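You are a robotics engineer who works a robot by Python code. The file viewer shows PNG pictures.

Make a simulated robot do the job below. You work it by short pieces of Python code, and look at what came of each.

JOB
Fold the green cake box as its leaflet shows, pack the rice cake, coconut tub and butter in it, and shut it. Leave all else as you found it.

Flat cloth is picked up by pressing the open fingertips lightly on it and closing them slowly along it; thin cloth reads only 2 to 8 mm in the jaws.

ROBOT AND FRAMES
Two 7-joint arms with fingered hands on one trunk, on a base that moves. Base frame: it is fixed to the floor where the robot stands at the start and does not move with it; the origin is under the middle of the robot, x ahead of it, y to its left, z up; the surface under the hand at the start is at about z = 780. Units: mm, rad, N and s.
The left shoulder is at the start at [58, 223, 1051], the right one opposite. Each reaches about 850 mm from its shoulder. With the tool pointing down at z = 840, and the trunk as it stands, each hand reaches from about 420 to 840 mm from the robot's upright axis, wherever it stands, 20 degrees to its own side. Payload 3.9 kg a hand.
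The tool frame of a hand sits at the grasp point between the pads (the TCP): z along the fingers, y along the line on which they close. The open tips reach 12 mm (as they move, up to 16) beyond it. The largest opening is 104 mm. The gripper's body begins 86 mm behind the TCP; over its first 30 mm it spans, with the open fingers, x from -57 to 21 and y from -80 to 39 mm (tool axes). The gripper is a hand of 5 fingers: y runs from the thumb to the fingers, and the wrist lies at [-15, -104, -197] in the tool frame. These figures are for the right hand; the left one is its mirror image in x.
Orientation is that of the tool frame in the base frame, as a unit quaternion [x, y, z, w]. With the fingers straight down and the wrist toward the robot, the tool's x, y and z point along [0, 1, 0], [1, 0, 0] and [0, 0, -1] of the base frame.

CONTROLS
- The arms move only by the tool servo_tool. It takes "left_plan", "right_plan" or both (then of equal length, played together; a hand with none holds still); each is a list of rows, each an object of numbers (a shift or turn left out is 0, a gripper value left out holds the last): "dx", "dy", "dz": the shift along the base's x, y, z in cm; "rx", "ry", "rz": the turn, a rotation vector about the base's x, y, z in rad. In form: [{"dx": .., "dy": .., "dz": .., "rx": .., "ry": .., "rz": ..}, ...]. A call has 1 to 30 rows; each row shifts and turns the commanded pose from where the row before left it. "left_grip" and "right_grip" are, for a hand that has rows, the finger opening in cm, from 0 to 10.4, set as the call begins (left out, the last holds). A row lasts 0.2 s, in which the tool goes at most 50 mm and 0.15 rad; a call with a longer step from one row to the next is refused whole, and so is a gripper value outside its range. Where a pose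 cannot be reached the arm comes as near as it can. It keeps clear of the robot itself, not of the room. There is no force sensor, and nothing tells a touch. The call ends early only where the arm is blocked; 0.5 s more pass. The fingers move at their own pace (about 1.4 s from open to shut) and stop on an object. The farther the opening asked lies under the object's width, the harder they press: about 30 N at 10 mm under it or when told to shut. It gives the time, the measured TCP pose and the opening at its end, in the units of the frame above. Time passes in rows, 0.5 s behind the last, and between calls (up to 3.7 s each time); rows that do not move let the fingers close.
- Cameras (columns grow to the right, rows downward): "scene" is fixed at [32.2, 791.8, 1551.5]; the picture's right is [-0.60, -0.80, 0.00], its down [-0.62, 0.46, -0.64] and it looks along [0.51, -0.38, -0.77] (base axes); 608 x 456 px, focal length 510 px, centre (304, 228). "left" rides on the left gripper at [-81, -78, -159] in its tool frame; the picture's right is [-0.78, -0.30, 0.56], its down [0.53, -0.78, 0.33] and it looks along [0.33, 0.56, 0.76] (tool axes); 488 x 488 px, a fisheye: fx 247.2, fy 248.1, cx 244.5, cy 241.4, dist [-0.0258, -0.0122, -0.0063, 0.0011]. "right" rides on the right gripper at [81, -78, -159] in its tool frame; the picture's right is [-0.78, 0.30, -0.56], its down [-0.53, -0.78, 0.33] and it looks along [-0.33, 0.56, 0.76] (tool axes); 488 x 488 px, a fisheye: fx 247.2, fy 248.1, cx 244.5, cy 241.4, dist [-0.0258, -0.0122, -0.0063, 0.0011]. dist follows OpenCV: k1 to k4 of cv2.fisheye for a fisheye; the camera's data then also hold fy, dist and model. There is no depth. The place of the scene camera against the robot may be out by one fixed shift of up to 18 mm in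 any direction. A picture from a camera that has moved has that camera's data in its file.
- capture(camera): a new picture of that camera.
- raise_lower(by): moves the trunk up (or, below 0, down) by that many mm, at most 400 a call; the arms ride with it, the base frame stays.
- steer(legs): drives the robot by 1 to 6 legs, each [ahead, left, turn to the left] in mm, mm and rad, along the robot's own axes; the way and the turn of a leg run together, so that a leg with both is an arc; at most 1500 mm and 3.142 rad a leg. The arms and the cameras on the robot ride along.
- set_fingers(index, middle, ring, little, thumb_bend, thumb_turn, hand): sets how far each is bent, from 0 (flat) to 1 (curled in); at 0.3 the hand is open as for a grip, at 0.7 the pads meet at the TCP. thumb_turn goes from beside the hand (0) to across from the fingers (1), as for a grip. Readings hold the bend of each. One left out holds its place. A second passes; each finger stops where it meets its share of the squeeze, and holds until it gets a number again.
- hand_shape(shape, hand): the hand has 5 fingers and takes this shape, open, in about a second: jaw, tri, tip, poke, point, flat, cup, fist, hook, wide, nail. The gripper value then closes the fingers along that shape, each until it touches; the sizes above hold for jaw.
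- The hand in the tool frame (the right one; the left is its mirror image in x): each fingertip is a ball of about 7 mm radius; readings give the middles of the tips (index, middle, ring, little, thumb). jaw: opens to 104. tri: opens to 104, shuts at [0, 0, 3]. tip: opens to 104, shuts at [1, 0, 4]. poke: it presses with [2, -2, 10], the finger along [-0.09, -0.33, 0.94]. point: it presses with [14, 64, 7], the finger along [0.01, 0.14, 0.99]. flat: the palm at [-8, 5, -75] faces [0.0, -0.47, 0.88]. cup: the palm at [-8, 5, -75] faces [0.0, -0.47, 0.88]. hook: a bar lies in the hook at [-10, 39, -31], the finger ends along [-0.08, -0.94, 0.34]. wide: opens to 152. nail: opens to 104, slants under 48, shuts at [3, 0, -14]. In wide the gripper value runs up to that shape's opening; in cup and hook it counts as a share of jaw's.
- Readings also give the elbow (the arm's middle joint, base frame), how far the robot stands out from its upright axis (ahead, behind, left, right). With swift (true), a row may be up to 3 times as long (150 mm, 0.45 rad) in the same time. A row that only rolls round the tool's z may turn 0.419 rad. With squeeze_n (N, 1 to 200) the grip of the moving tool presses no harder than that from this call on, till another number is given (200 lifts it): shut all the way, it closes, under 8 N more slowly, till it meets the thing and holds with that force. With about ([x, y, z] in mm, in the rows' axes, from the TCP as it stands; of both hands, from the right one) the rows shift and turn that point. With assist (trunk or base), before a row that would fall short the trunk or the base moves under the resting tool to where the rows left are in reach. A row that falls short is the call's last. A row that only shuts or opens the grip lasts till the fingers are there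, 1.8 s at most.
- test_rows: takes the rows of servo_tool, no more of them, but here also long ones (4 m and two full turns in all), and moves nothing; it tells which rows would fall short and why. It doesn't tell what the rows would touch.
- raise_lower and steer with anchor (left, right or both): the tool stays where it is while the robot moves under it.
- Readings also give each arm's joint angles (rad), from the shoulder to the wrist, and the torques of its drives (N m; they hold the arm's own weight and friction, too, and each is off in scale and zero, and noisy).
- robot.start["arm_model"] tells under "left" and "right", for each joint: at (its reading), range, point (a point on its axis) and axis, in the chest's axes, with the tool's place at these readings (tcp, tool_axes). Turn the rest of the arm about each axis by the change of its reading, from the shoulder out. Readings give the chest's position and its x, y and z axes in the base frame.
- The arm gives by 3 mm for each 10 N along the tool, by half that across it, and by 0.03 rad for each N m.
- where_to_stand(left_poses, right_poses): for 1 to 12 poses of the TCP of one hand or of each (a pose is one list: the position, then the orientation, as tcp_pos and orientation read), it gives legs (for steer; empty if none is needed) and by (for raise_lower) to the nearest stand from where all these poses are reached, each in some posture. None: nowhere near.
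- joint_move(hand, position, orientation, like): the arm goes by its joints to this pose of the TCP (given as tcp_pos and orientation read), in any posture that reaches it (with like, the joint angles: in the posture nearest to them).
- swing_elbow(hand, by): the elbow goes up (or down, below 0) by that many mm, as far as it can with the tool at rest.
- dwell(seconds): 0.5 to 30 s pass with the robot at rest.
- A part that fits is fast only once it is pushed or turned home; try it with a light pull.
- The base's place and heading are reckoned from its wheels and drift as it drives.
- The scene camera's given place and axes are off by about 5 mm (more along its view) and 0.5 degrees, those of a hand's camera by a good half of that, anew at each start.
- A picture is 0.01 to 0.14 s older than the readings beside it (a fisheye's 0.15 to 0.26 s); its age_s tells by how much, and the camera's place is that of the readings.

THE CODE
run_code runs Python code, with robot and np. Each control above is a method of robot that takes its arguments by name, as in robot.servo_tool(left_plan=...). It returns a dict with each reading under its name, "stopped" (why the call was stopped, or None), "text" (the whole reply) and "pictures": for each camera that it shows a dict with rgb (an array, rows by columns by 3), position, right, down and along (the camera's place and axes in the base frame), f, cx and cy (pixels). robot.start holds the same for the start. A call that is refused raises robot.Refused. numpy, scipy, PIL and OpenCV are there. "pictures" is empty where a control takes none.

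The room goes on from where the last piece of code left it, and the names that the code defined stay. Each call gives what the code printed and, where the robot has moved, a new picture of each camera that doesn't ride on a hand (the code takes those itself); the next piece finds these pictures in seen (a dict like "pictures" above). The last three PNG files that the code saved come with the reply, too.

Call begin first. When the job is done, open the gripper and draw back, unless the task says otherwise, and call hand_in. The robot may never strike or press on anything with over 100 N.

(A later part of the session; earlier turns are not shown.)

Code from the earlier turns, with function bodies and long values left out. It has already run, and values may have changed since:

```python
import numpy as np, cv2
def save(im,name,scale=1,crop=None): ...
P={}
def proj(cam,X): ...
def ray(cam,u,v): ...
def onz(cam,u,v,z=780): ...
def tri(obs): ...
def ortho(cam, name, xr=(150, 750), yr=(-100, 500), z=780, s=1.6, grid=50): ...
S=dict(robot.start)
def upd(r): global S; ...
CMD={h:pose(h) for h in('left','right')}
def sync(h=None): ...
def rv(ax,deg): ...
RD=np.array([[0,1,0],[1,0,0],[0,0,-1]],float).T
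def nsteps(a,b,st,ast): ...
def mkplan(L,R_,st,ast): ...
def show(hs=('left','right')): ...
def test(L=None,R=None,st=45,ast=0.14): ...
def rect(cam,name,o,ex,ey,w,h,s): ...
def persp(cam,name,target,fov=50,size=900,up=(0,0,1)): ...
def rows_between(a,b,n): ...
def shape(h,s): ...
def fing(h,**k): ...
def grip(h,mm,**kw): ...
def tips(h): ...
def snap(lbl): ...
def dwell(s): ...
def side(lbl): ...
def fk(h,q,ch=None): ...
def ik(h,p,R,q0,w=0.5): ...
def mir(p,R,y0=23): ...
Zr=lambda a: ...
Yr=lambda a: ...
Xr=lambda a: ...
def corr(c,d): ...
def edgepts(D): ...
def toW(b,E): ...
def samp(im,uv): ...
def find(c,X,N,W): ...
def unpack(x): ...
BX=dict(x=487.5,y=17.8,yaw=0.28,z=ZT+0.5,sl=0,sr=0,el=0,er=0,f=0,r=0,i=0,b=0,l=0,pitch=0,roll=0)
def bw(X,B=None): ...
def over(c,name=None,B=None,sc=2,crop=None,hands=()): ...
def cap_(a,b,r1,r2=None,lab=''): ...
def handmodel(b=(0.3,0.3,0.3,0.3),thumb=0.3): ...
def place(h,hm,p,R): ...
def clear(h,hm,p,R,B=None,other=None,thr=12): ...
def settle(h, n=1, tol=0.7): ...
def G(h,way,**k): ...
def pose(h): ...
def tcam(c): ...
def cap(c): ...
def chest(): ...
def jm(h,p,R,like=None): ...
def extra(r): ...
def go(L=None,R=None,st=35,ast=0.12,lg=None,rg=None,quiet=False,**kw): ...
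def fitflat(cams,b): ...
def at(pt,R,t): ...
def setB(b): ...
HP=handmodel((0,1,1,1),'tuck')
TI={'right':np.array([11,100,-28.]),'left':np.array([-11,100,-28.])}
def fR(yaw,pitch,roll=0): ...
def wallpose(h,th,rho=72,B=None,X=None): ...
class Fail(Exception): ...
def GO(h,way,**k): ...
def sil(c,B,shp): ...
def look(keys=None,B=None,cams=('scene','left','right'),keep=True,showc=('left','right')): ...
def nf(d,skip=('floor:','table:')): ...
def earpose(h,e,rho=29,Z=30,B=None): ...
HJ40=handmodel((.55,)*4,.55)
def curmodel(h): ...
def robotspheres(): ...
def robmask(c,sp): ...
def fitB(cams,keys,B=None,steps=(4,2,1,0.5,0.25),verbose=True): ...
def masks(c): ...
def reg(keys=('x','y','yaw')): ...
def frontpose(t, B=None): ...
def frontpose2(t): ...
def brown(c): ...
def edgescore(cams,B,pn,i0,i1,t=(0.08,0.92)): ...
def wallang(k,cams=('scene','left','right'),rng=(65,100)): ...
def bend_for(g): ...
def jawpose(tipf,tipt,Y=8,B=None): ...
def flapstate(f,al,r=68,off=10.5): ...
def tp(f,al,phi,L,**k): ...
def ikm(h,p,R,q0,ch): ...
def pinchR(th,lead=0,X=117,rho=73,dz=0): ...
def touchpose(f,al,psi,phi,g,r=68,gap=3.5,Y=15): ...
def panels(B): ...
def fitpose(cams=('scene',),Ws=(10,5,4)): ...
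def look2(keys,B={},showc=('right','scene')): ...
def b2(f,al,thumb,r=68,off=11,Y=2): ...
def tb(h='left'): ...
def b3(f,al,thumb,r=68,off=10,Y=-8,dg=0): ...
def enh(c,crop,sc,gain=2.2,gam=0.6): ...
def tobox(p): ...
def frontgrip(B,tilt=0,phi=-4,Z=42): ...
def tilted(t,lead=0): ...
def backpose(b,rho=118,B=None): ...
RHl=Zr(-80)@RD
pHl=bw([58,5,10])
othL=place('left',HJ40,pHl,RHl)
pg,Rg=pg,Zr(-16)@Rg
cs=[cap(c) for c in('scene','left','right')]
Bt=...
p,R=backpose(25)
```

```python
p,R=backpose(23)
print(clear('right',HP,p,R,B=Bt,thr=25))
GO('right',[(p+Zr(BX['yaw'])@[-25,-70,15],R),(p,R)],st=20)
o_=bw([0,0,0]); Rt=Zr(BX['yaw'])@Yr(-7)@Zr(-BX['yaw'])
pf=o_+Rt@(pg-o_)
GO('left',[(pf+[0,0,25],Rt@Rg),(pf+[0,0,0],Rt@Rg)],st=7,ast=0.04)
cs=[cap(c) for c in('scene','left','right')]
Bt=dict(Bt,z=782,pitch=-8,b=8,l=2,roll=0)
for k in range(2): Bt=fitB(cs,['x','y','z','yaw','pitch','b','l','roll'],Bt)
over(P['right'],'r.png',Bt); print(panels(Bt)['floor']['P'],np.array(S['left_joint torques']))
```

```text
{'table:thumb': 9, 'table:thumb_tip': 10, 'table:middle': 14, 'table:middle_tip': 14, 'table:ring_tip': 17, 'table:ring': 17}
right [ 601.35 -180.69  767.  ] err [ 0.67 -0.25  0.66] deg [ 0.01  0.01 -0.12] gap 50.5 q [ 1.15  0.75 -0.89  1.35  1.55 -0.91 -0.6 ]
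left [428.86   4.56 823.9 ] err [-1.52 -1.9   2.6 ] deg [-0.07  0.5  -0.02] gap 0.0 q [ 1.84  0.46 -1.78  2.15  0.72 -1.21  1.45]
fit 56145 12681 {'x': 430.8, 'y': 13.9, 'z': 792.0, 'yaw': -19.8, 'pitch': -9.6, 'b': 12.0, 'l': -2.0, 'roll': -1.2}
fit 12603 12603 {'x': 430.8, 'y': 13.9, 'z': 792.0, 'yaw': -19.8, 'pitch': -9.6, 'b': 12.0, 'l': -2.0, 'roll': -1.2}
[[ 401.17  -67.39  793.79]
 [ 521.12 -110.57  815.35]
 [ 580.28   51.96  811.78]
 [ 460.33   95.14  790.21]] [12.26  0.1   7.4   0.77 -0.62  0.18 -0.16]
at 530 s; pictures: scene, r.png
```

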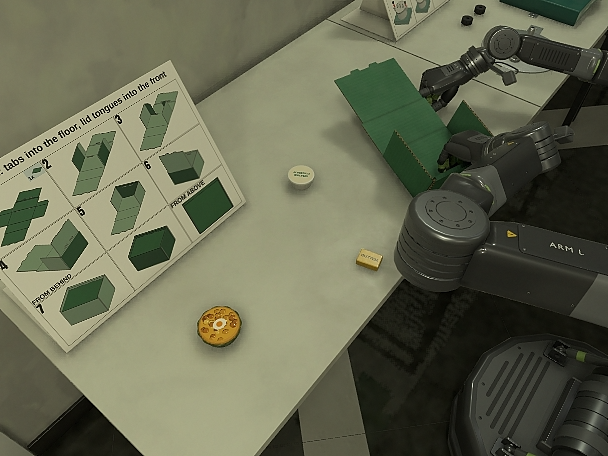

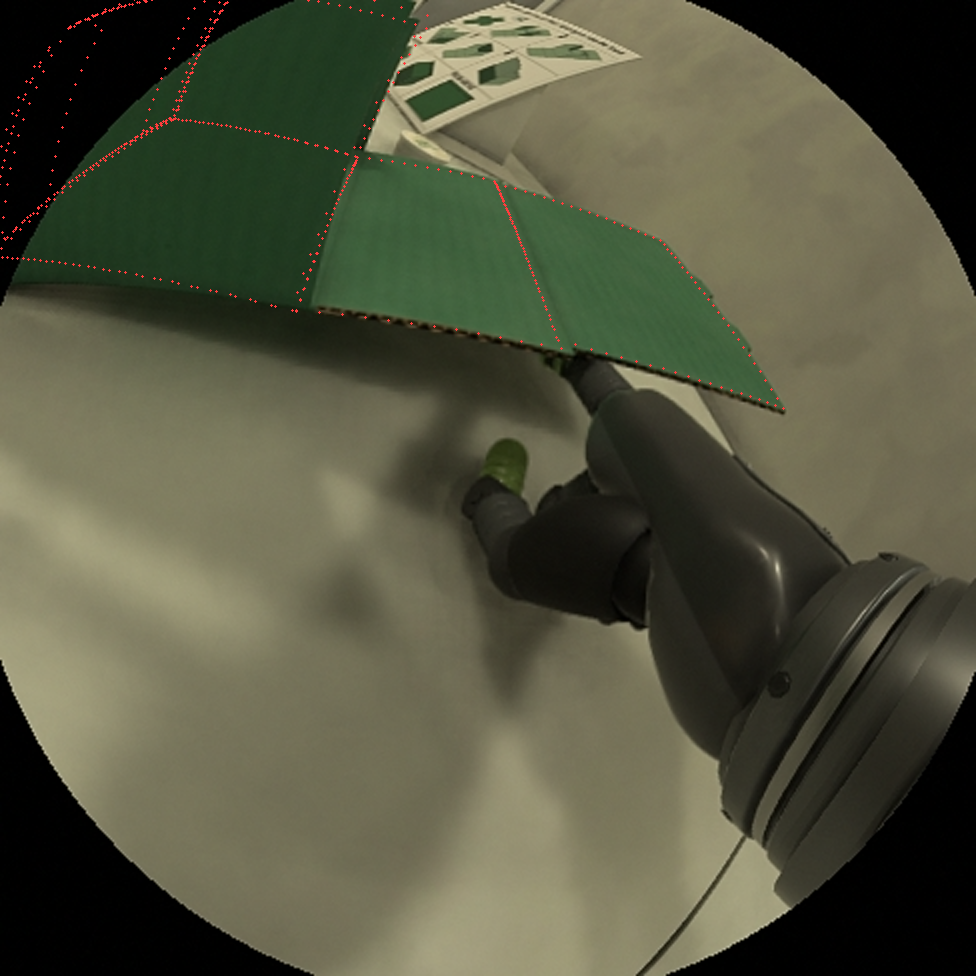

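```python
show()
print(BX)
enh('scene',None,2) if False else None
```

```text
left [428.86   4.56 823.9 ] err [-1.52 -1.9   2.6 ] deg [-0.07  0.5  -0.02] gap 0.0 q [ 1.84  0.46 -1.78  2.15  0.72 -1.21  1.45]
right [ 601.64 -181.18  767.  ] err [ 0.96 -0.73  0.66] deg [ 0.12 -0.02 -0.22] gap 51.0 q [ 1.15  0.75 -0.89  1.35  1.55 -0.91 -0.6 ]
{'x': 431.5, 'y': np.float64(15.877162926313021), 'yaw': -16.6, 'z': 780.8, 'sl': 88.7, 'sr': 90.3, 'el': 89, 'er': 89, 'f': 89.5, 'r': 90, 'i': 91, 'b': 0, 'l': 0, 'pitch': 0, 'roll': 0}
at 530 s; pictures: none, as the robot has not moved
```

```python
print(Bt)
for c in ('scene','left','right'): cap(c)
over(P['scene'],'s.png',Bt,sc=2)
over(P['left'],'l.png',Bt); over(P['right'],'r.png',Bt)
print(pg,Rg)
```

```text
{'x': 430.75, 'y': np.float64(13.877162926313021), 'yaw': -19.800000000000004, 'z': 792, 'sl': 88.7, 'sr': 90.3, 'el': 89, 'er': 89, 'f': 89.5, 'r': 90, 'i': 91, 'b': 12, 'l': -2, 'pitch': -9.6, 'roll': -1.2000000000000002}
[435.1    5.05 820.8 ] [[ 0.44  0.9   0.04]
 [ 0.9  -0.44 -0.02]
 [ 0.    0.04 -1.  ]]
at 530 s; pictures: s.png, l.png, r.png
```

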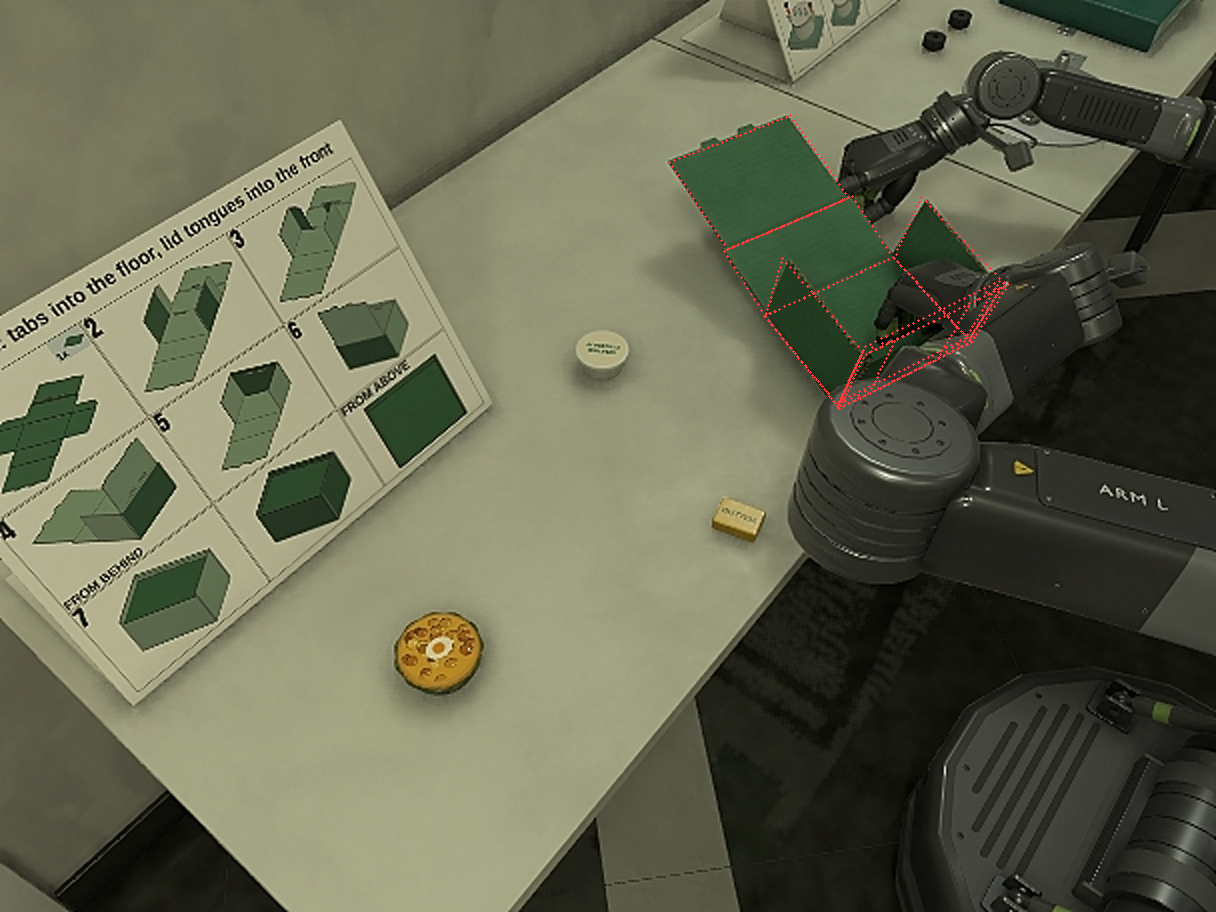

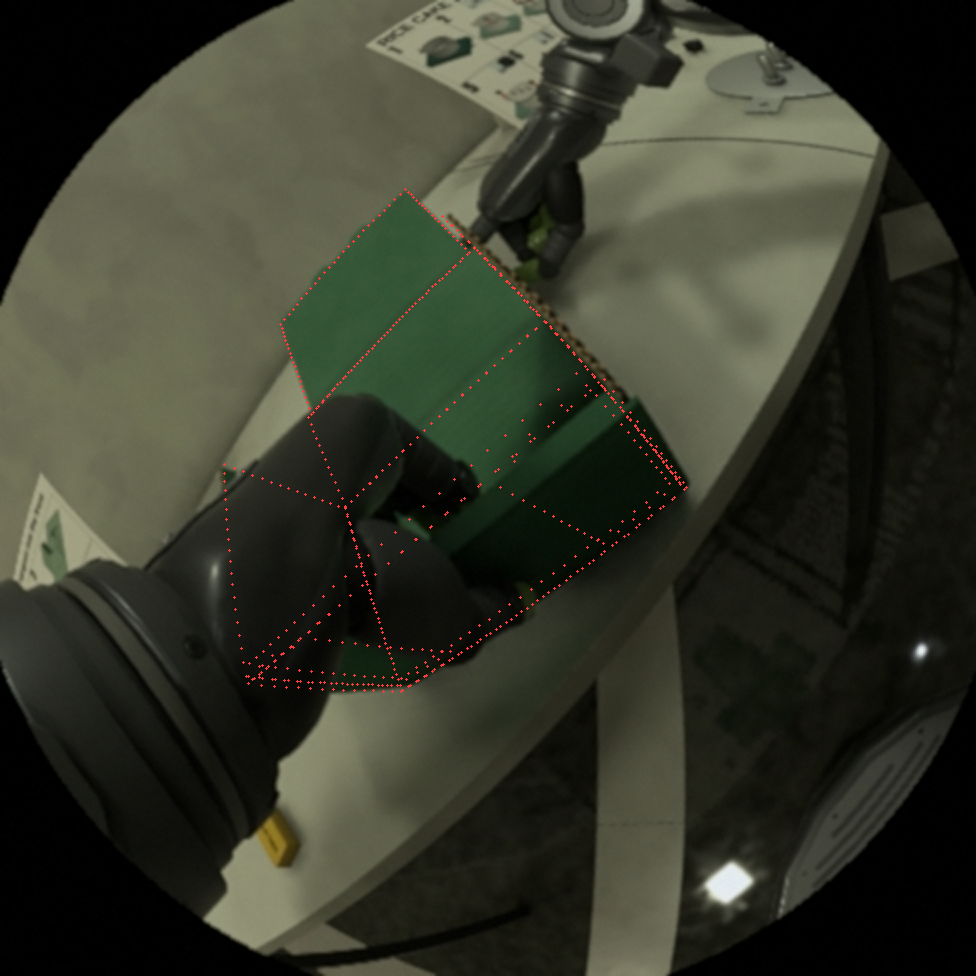

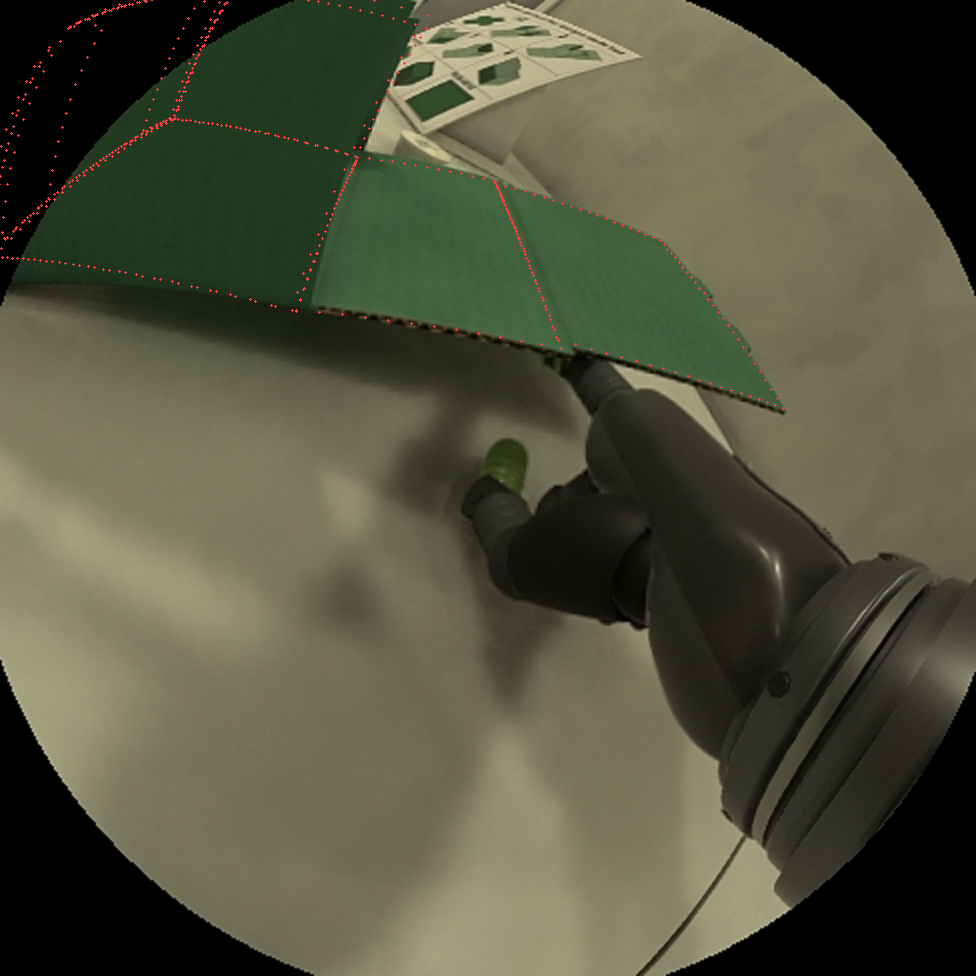

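```python
cs=[P[c] for c in ('scene','left','right')]
for z in (781,785,789):
    B2=fitB(cs,['x','y','yaw','pitch','roll','b','l'],dict(Bt,z=z,pitch=-9.6-(792-z)/2.3,b=12-(792-z)/2.3))
    if z==781: B3=B2
over(P['left'],'l.png',B3); over(P['right'],'r.png',B3); over(P['scene'],'s.png',B3,sc=3,crop=(300,20,608,260))
print(tips('left'),tips('right'))
```

```text
fit 13777 8738 {'x': 435.2, 'y': 11.4, 'yaw': -19.4, 'pitch': -14.8, 'roll': -1.5, 'b': 7.0, 'l': -2.5}
fit 12358 9668 {'x': 433.8, 'y': 11.9, 'yaw': -19.6, 'pitch': -12.9, 'roll': -1.3, 'b': 9.0, 'l': -2.5}
fit 12022 11272 {'x': 432.0, 'y': 12.4, 'yaw': -19.5, 'pitch': -10.9, 'roll': -1.2, 'b': 10.7, 'l': -2.0}
[[432.47  -4.26 821.18]
 [439.14  11.17 821.64]
 [443.89  27.59 824.9 ]
 [448.38  41.62 838.28]
 [417.95   9.84 818.63]] [[ 647.39 -104.78  816.91]
 [ 597.09 -204.15  820.86]
 [ 605.76 -215.87  824.86]
 [ 613.85 -224.96  829.19]
 [ 602.62 -151.78  800.66]]
at 530 s; pictures: l.png, r.png, s.png
```

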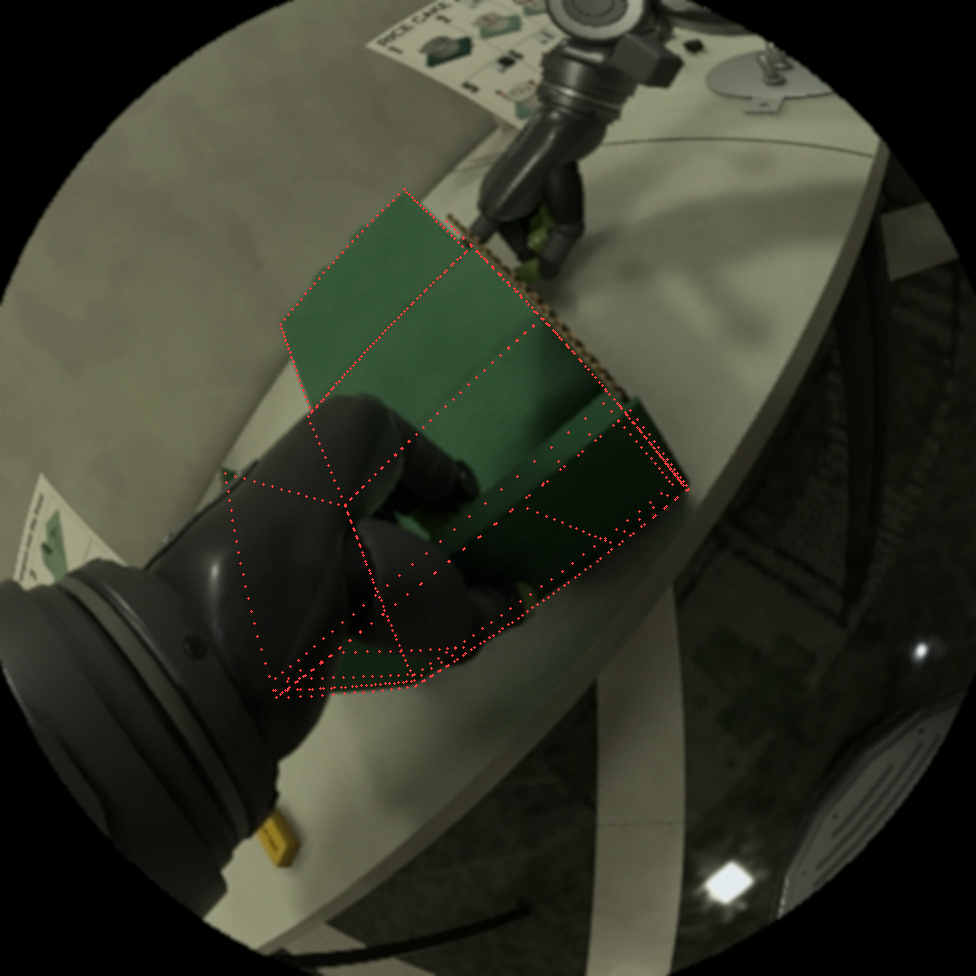

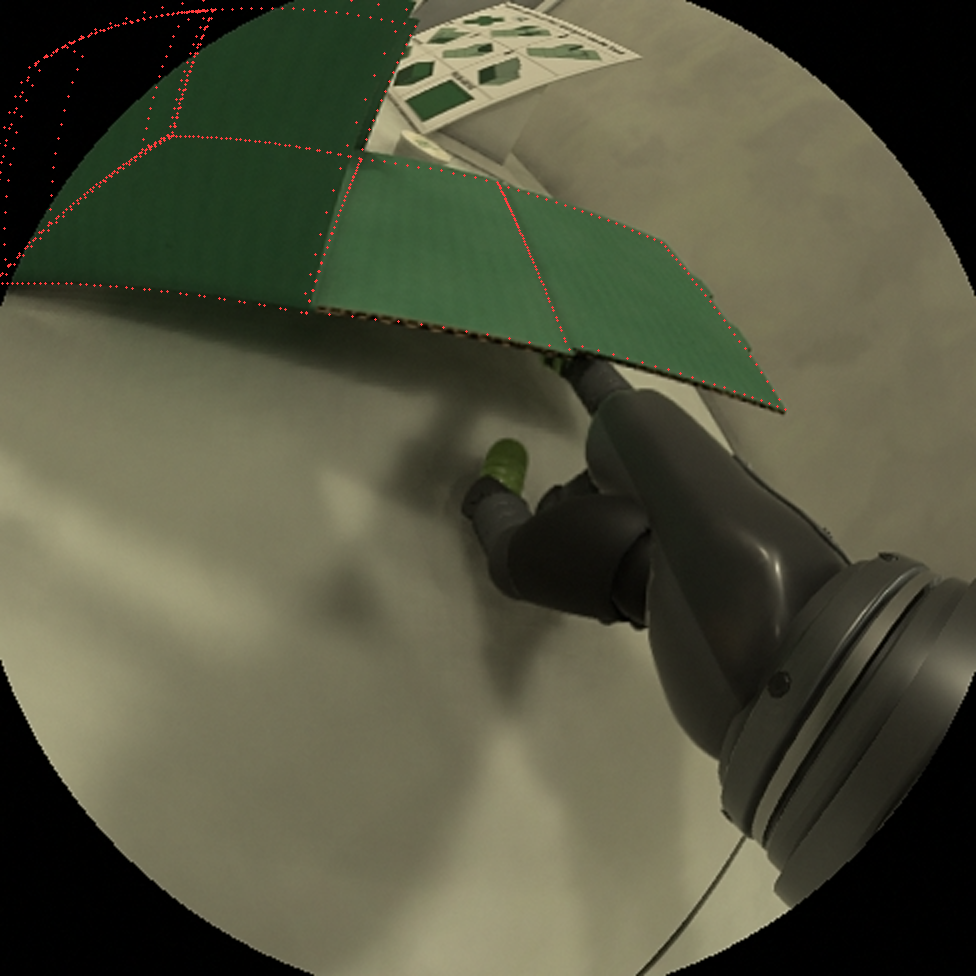

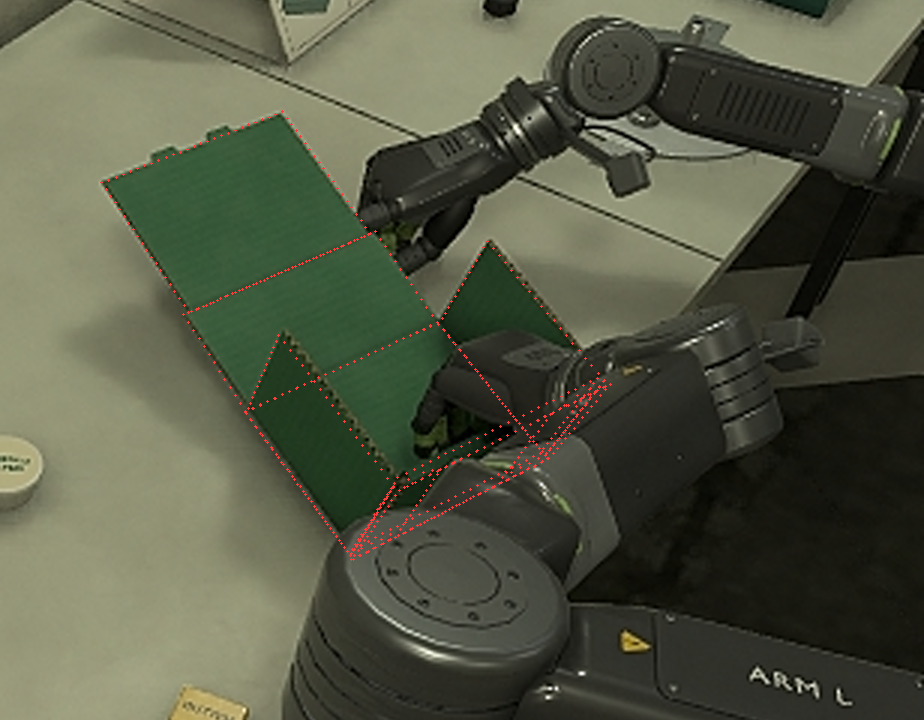

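```python
BX.update(B3)
HR=handmodel((0,1,1,1),'tuck')
print(clear('right',HR,*pose('right'),B=B3,thr=25))
sync('left')
p,R=pose('left')
grip('left',60); dwell(1.0)
B4=look(['x','y','yaw','pitch','roll','b','l'],showc=())
print(tb('left'))
over(P['left'],'l.png',B4); over(P['right'],'r.png',B4)
```

```text
{'l:index': 4, 'table:thumb': 10, 'b:index': 11, 'table:thumb_tip': 11, 'table:middle': 14, 'table:middle_tip': 15, 'table:ring': 17, 'table:ring_tip': 18, 'l:index_tip': 21, 'b:palm': 22, 'l:palm': 24}
fit 13431 9184 {'x': 433.5, 'y': 10.9, 'yaw': -19.0, 'pitch': -14.8, 'roll': -0.8, 'b': 5.0, 'l': -0.8}
[[ 33.82 -17.15  43.93]
 [ 35.58  -1.36  44.97]
 [ 38.09  15.59  49.26]
 [ 40.36  30.13  60.91]
 [-38.39  -2.48  34.26]]
at 533 s; pictures: scene, l.png, r.png
```

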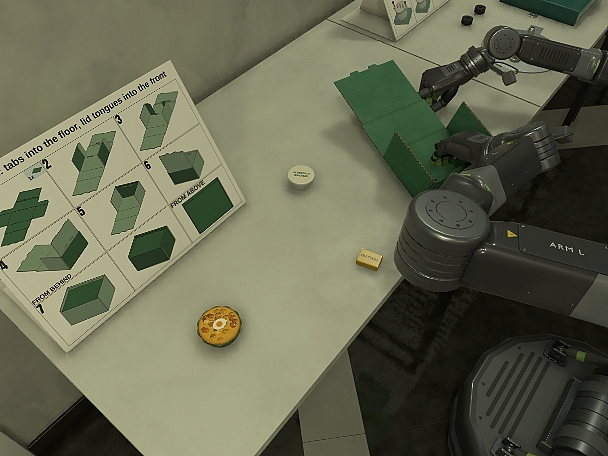

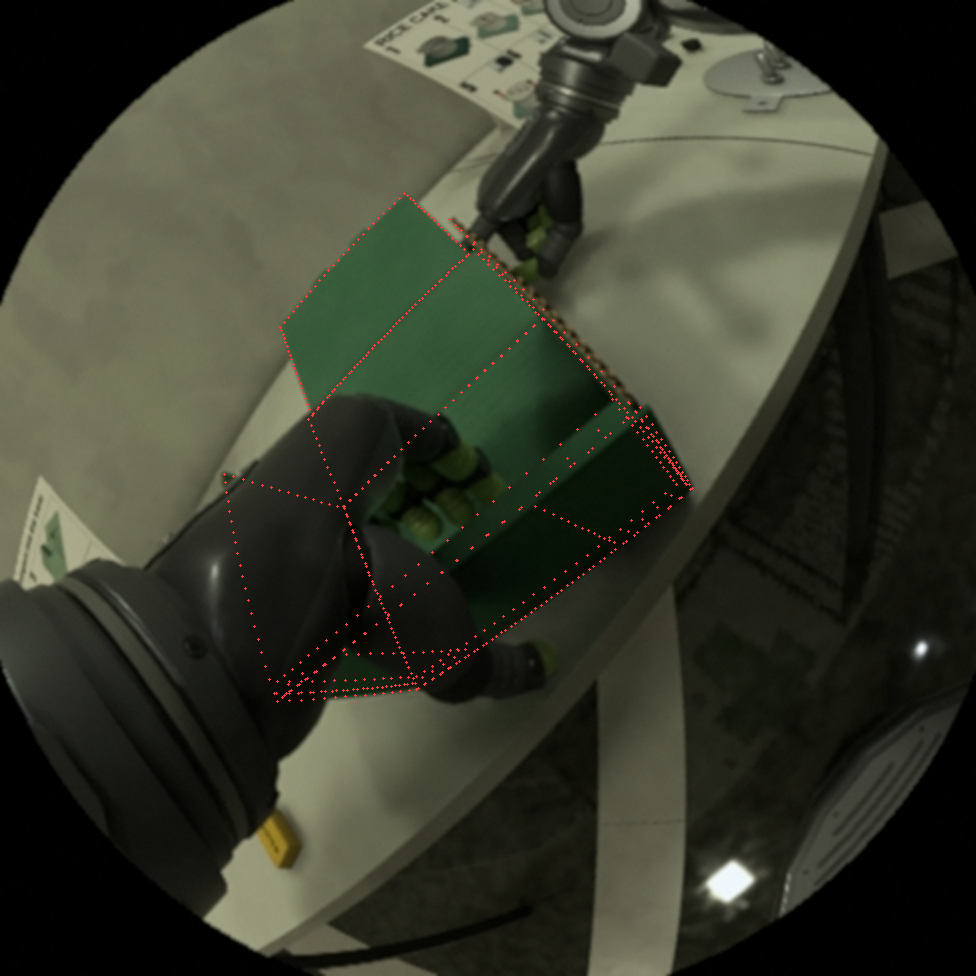

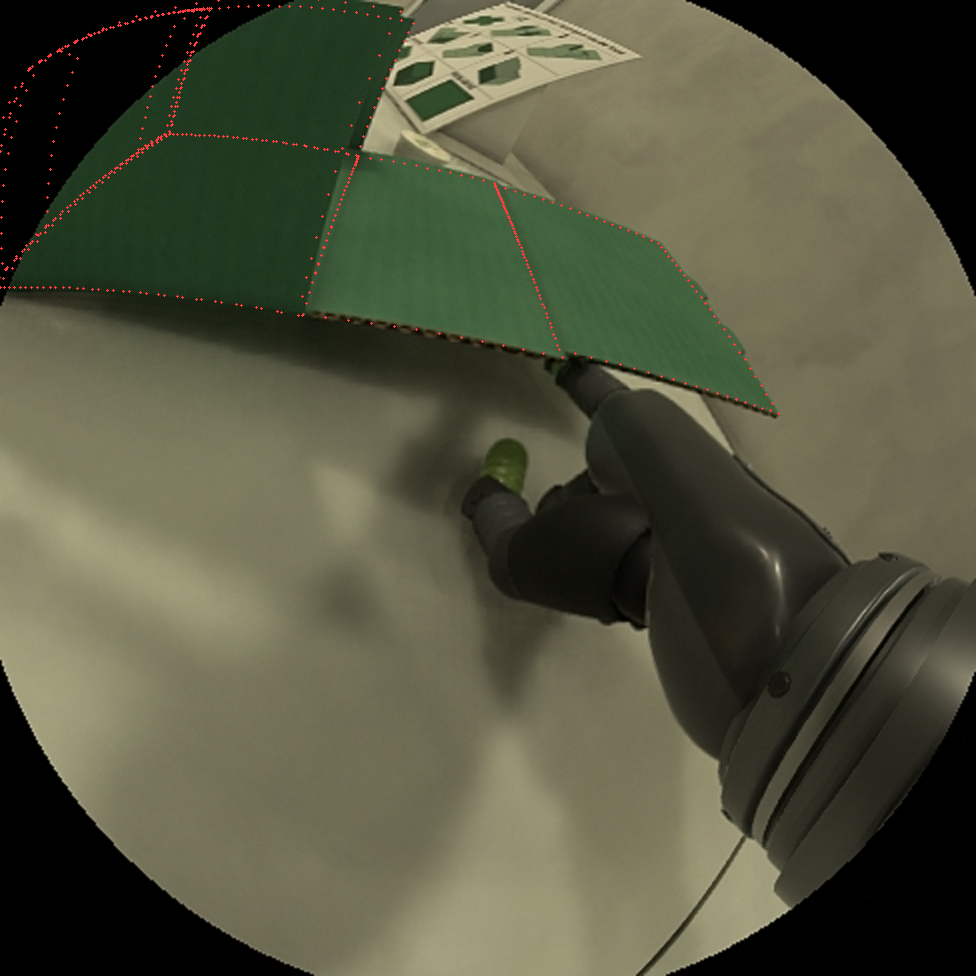

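```python
sync('left'); p,R=pose('left'); ex=Zr(-19)@np.array([1,0,0])
GO('left',[(p-ex*10+[0,0,25],R),(p-ex*18+[0,0,85],R)],st=20)
B4=look(['x','y','yaw','pitch','roll','b','l'],showc=('left',))
Rp=Zr(BX['yaw']-80)@RD
test(L=[(bw([35,5,130]),Rp),(bw([52,5,40]),Rp),(bw([55,5,8]),Rp)])
for X in (45,55):
  print(clear('left',HJ40,bw([X,5,40]),Rp,thr=25))
  print(clear('left',HJ40,bw([X,5,12]),Rp,B=dict(BX,pitch=0,roll=0,b=90,l=15),thr=25))
```

```text
left [412.09  10.47 905.9 ] err [-0.02 -0.19 -2.8 ] deg [0. 0. 0.] gap 59.4 q [ 2.    0.5  -1.65  2.2   0.98 -1.28  1.39]
fit 11650 9546 {'x': 433.5, 'y': 12.9, 'yaw': -18.8, 'pitch': -15.0, 'roll': -0.7, 'b': 5.0, 'l': -0.8}
every row is in reach
left fingertips at the last pose, as now bent (base frame): [[469.0, 79.0, 784.0], [486.0, 81.0, 784.0], [502.0, 81.0, 788.0], [518.0, 81.0, 800.0], [468.0, 154.0, 785.0]]
{'floor:ring_tip': 10, 'floor:middle_tip': 11, 'floor:index_tip': 16, 'floor:thumb_tip': 18, 'floor:little_tip': 18, 'floor:ring': 24}
{'floor:index_tip': 0, 'floor:middle_tip': 0, 'floor:thumb_tip': 1, 'table:index_tip': 2, 'table:middle_tip': 2, 'floor:ring_tip': 3, 'table:thumb_tip': 3, 'table:ring_tip': 5, 'floor:middle': 15, 'floor:little_tip': 15, 'floor:index': 15, 'l:wrist': 15, 'r:thumb': 16, 'i:thumb': 16, 'l:little': 17, 'table:middle': 17, 'table:little_tip': 17, 'table:index': 17, 'floor:ring': 18, 'r:palm': 18, 'i:palm': 18, 'l:palm': 18, 'table:ring': 20, 'b:little': 21, 'r:index': 22, 'i:index': 22, 'el:thumb': 23, 'f:thumb': 23, 'i:thumb_tip': 24, 'b:palm': 24, 'floor:thumb': 25}
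{'floor:ring_tip': 7, 'floor:middle_tip': 9, 'floor:index_tip': 13, 'floor:thumb_tip': 15, 'floor:little_tip': 15, 'b:little_tip': 20, 'floor:ring': 21, 'floor:middle': 22}
{'floor:index_tip': 0, 'floor:middle_tip': 0, 'floor:thumb_tip': 1, 'table:index_tip': 2, 'table:middle_tip': 2, 'floor:ring_tip': 3, 'table:thumb_tip': 3, 'table:ring_tip': 5, 'l:wrist': 6, 'l:little': 7, 'l:palm': 8, 'b:little': 11, 'floor:middle': 15, 'floor:little_tip': 15, 'floor:index': 15, 'b:palm': 15, 'b:little_tip': 16, 'table:middle': 17, 'table:little_tip': 17, 'table:index': 17, 'floor:ring': 18, 'table:ring': 20, 'floor:thumb': 25}
at 535 s; pictures: scene, l.png
```

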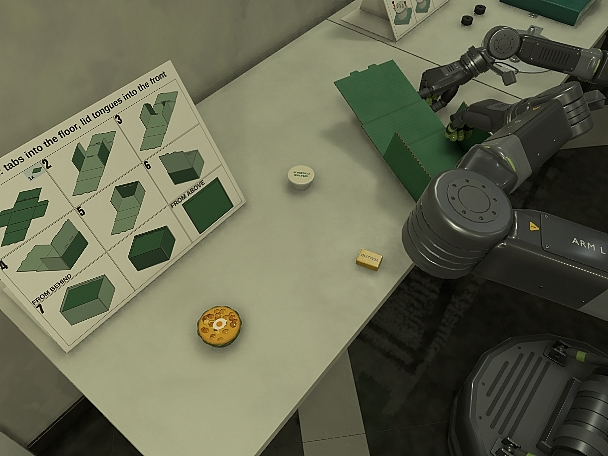

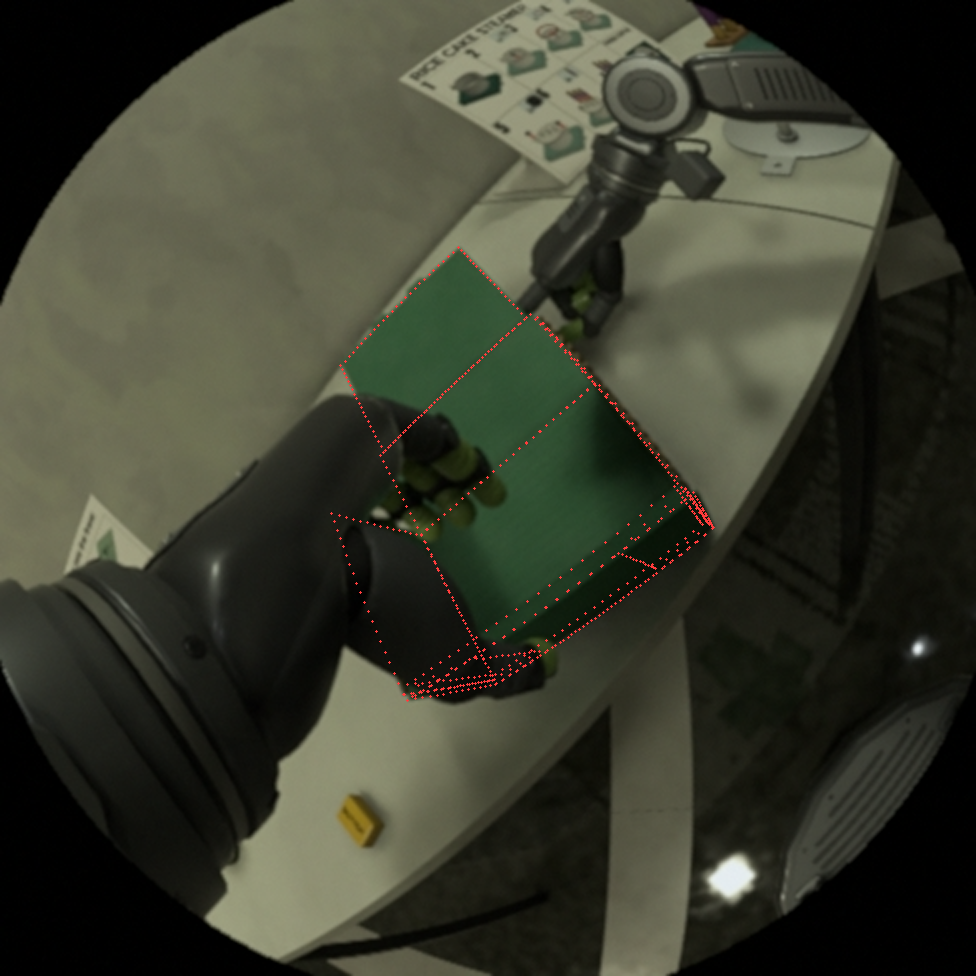

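```python
Rp=Zr(BX['yaw']-80)@RD
GO('left',[(bw([35,5,135]),Rp)],lg=40)
GO('left',[(bw([45,5,80]),Rp),(bw([50,5,38]),Rp)],st=20)
GO('left',[(bw([52,5,22]),Rp)],st=4)
B4=look(['x','y','yaw','pitch','roll','b','l'],B=dict(pitch=-7,b=13),showc=('left','right'))
print(tb('left'),tb('right'))
```

```text
left [467.91   4.15 915.3 ] err [-0.34 -2.18 -0.7 ] deg [-0.56  0.11  0.26] gap 40.4 q [ 1.82  0.41 -1.44  1.45  2.03 -1.22 -0.71]
left [480.65  -0.14 818.6 ] err [-1.8  -1.64 -0.4 ] deg [-0.27 -0.18  0.26] gap 40.4 q [ 1.68  0.39 -1.53  1.41  1.95 -1.09 -0.82]
left [484.26  -0.94 803.  ] err [-0.07 -1.79  0.  ] deg [-0.63 -0.22  0.38] gap 40.3 q [ 1.65  0.38 -1.53  1.39  1.94 -1.08 -0.84]
fit 37928 14112 {'x': 435.5, 'y': 12.4, 'yaw': -18.5, 'pitch': -8.4, 'roll': 0.9, 'b': 16.8, 'l': 1.5}
[[ 48.61 -25.45  18.25]
 [ 66.71 -22.13  19.05]
 [ 82.7  -20.18  21.14]
 [ 96.72 -19.48  34.14]
 [ 45.29  30.95  19.01]] [[ 237.91  -43.77   34.79]
 [ 221.97 -153.98   39.59]
 [ 233.92 -162.33   43.58]
 [ 244.49 -168.38   47.9 ]
 [ 210.54 -102.6    19.33]]
at 541 s; pictures: scene, l.png, r.png
```

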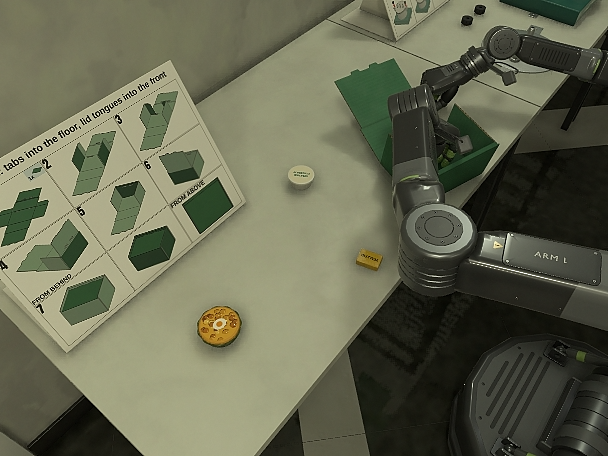

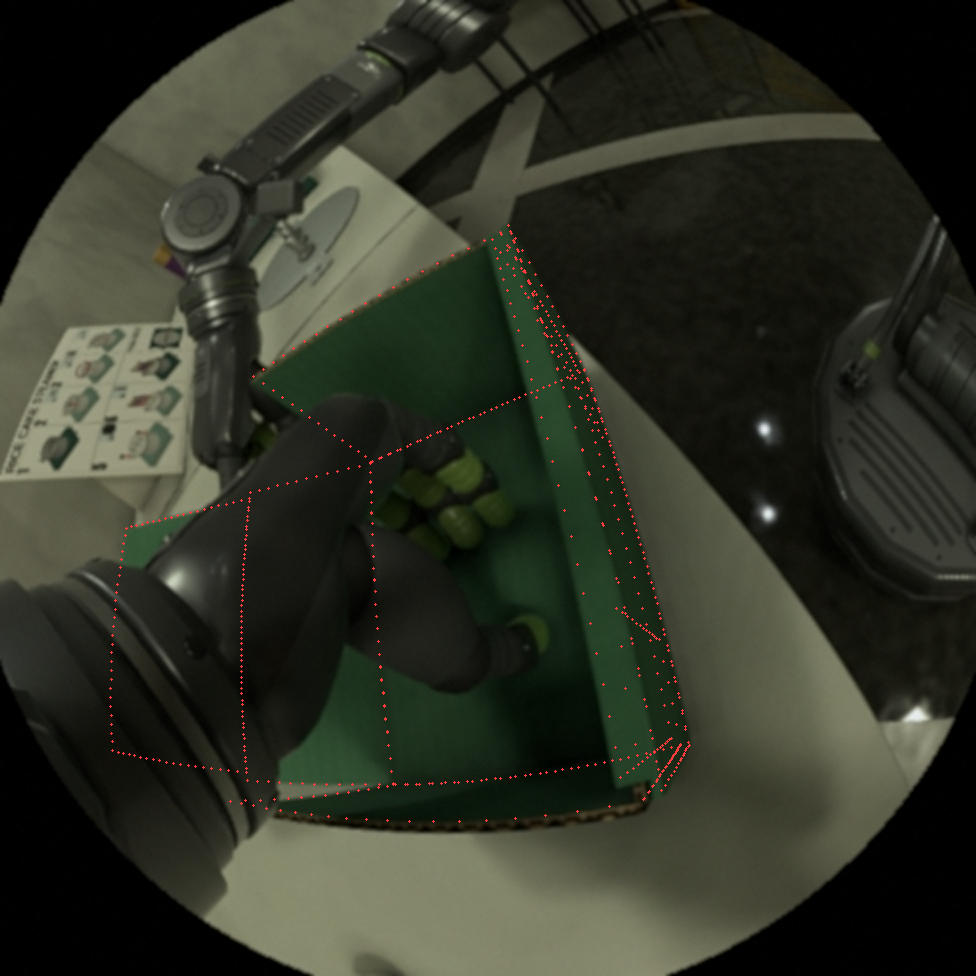

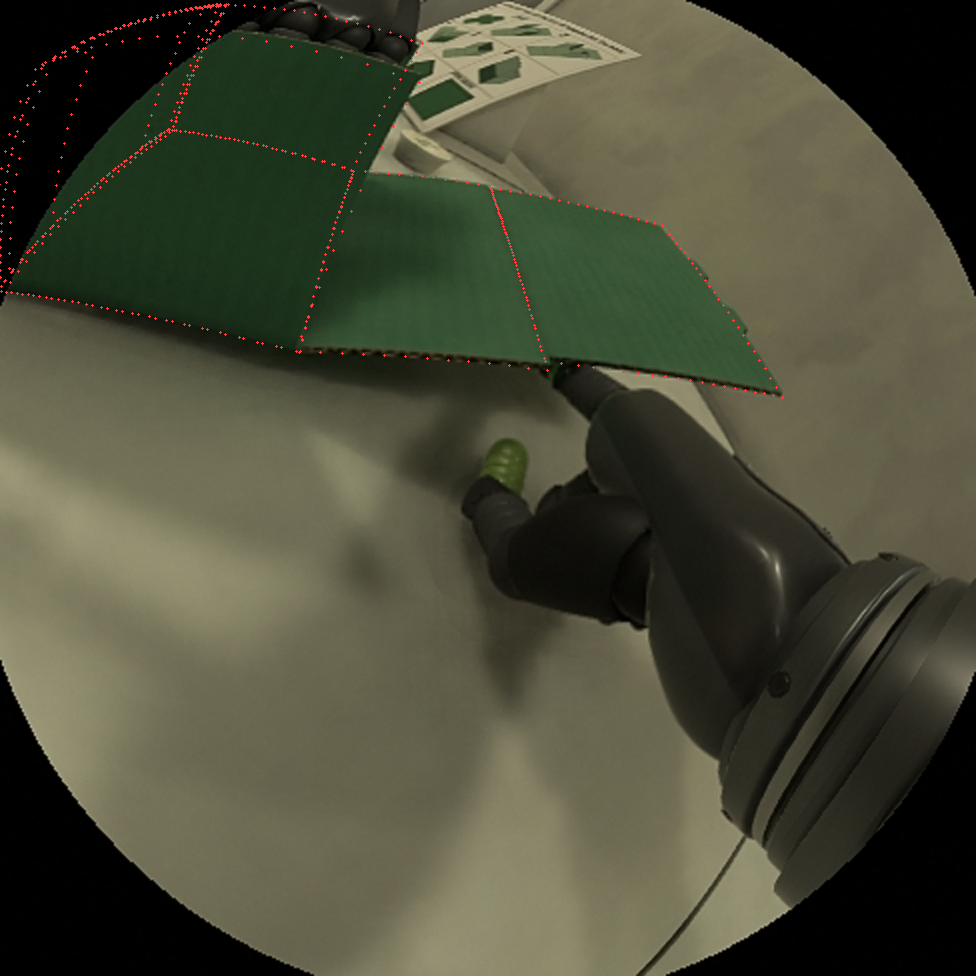

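```python
sync('left')
GO('left',[(bw([49,5,9]),Rp)],st=3)
BX.update(z=780.8,pitch=0,roll=0)
B4=look(['x','y','yaw','b','l'],B=dict(b=32,l=3),showc=('left','right'))
print(tb('left'),tb('right'))
```

```text
left [482.85   2.51 795.5 ] err [-0.7   0.93  5.5 ] deg [-0.05 -0.22  0.15] gap 40.5 q [ 1.64  0.38 -1.53  1.38  1.93 -1.08 -0.85]
fit 32079 15658 {'x': 432.2, 'y': 11.9, 'yaw': -17.2, 'b': 36.0, 'l': 0.8}
[[ 48.49 -22.19  10.68]
 [ 66.67 -19.36  11.45]
 [ 82.71 -17.86  13.52]
 [ 96.79 -17.66  26.47]
 [ 46.67  34.26  11.99]] [[ 240.29  -44.84   44.84]
 [ 220.3  -158.     40.79]
 [ 232.06 -166.62   44.78]
 [ 242.49 -172.91   49.1 ]
 [ 210.04 -106.38   20.53]]
at 542 s; pictures: scene, l.png, r.png
```

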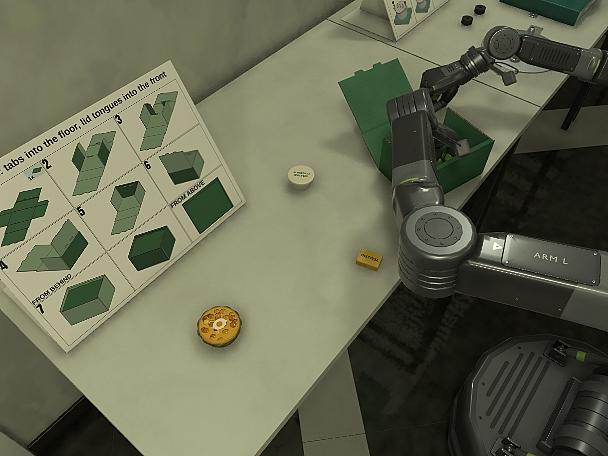

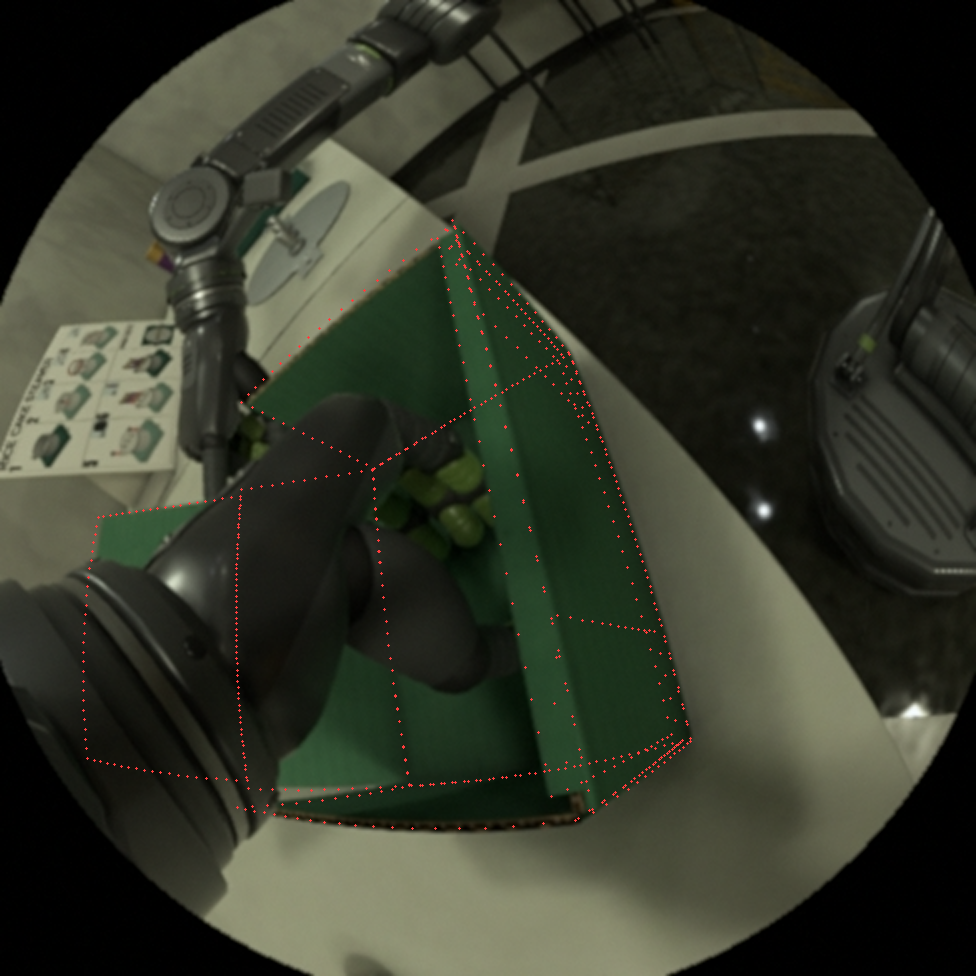

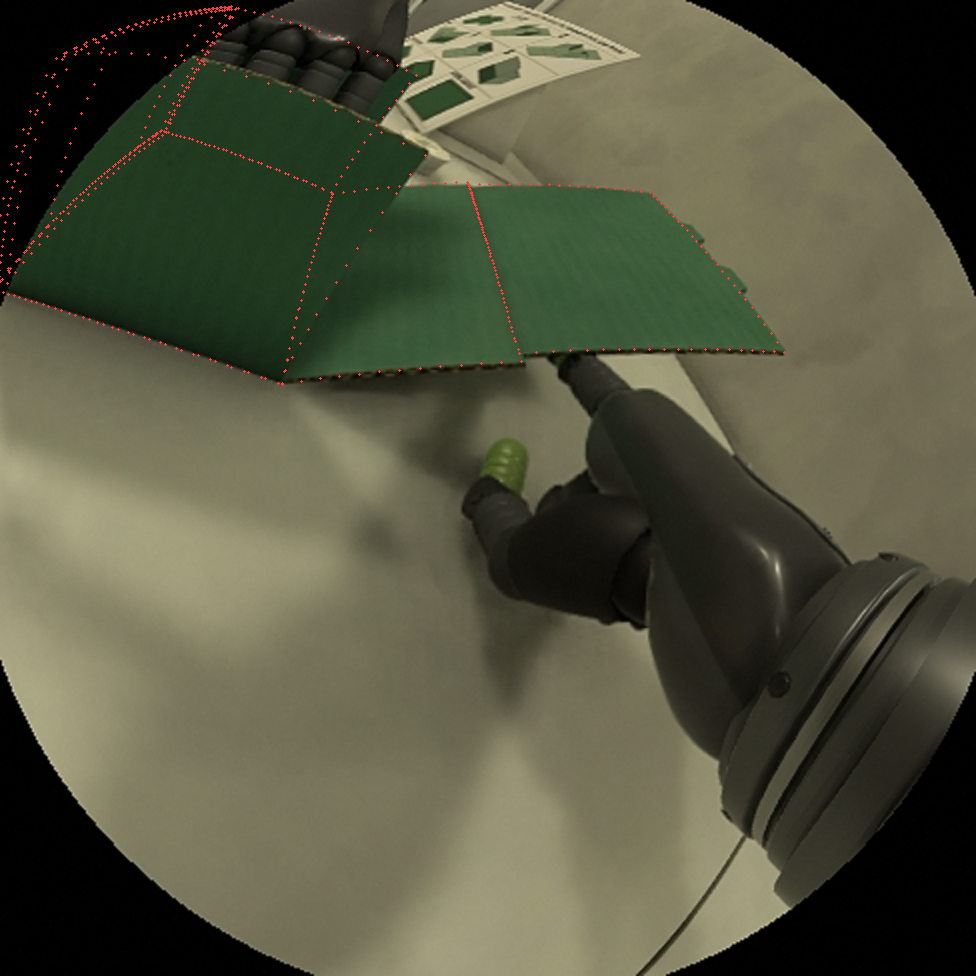

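```python
sync('right')
for b in (35,50,65,80,88):
    print(b,clear('right',HR,*backpose(b),B=dict(BX,b=b+6,l=2),other=place('left',HJ40,*pose('left')),thr=15))
GO('right',[backpose(b) for b in (30,37,44,51,58)],st=10,ast=0.08)
B4=look(['x','y','yaw','b','l'],B=dict(b=66,l=3),showc=('left','right'))
print(tb('left'),tb('right'))
```

```text
35 {'l:index': -2, 'l:index_tip': 7}
50 {'l:index': 3, 'l:index_tip': 10}
65 {'l:index': 12, 'l:index_tip': 14}
80 {}
88 {}
right [ 594.09 -177.14  815.9 ] err [ 2.5  -0.39  0.73] deg [ 0.05 -0.32 -0.12] gap 53.7 q [ 1.23  0.68 -0.8   1.16  1.86 -1.19 -1.06]
fit 39756 16899 {'x': 432.2, 'y': 12.4, 'yaw': -17.1, 'b': 61.0, 'l': 0.0}
[[ 49.43 -23.42  10.24]
 [ 67.64 -20.81  10.58]
 [ 83.66 -19.14  13.01]
 [ 97.76 -18.94  25.94]
 [ 47.71  33.04  11.44]] [[ 207.88  -48.28   94.47]
 [ 219.83 -160.22   86.57]
 [ 233.72 -164.91   90.26]
 [ 245.58 -167.88   94.42]
 [ 193.41 -112.92   70.92]]
at 545 s; pictures: scene, l.png, r.png
```

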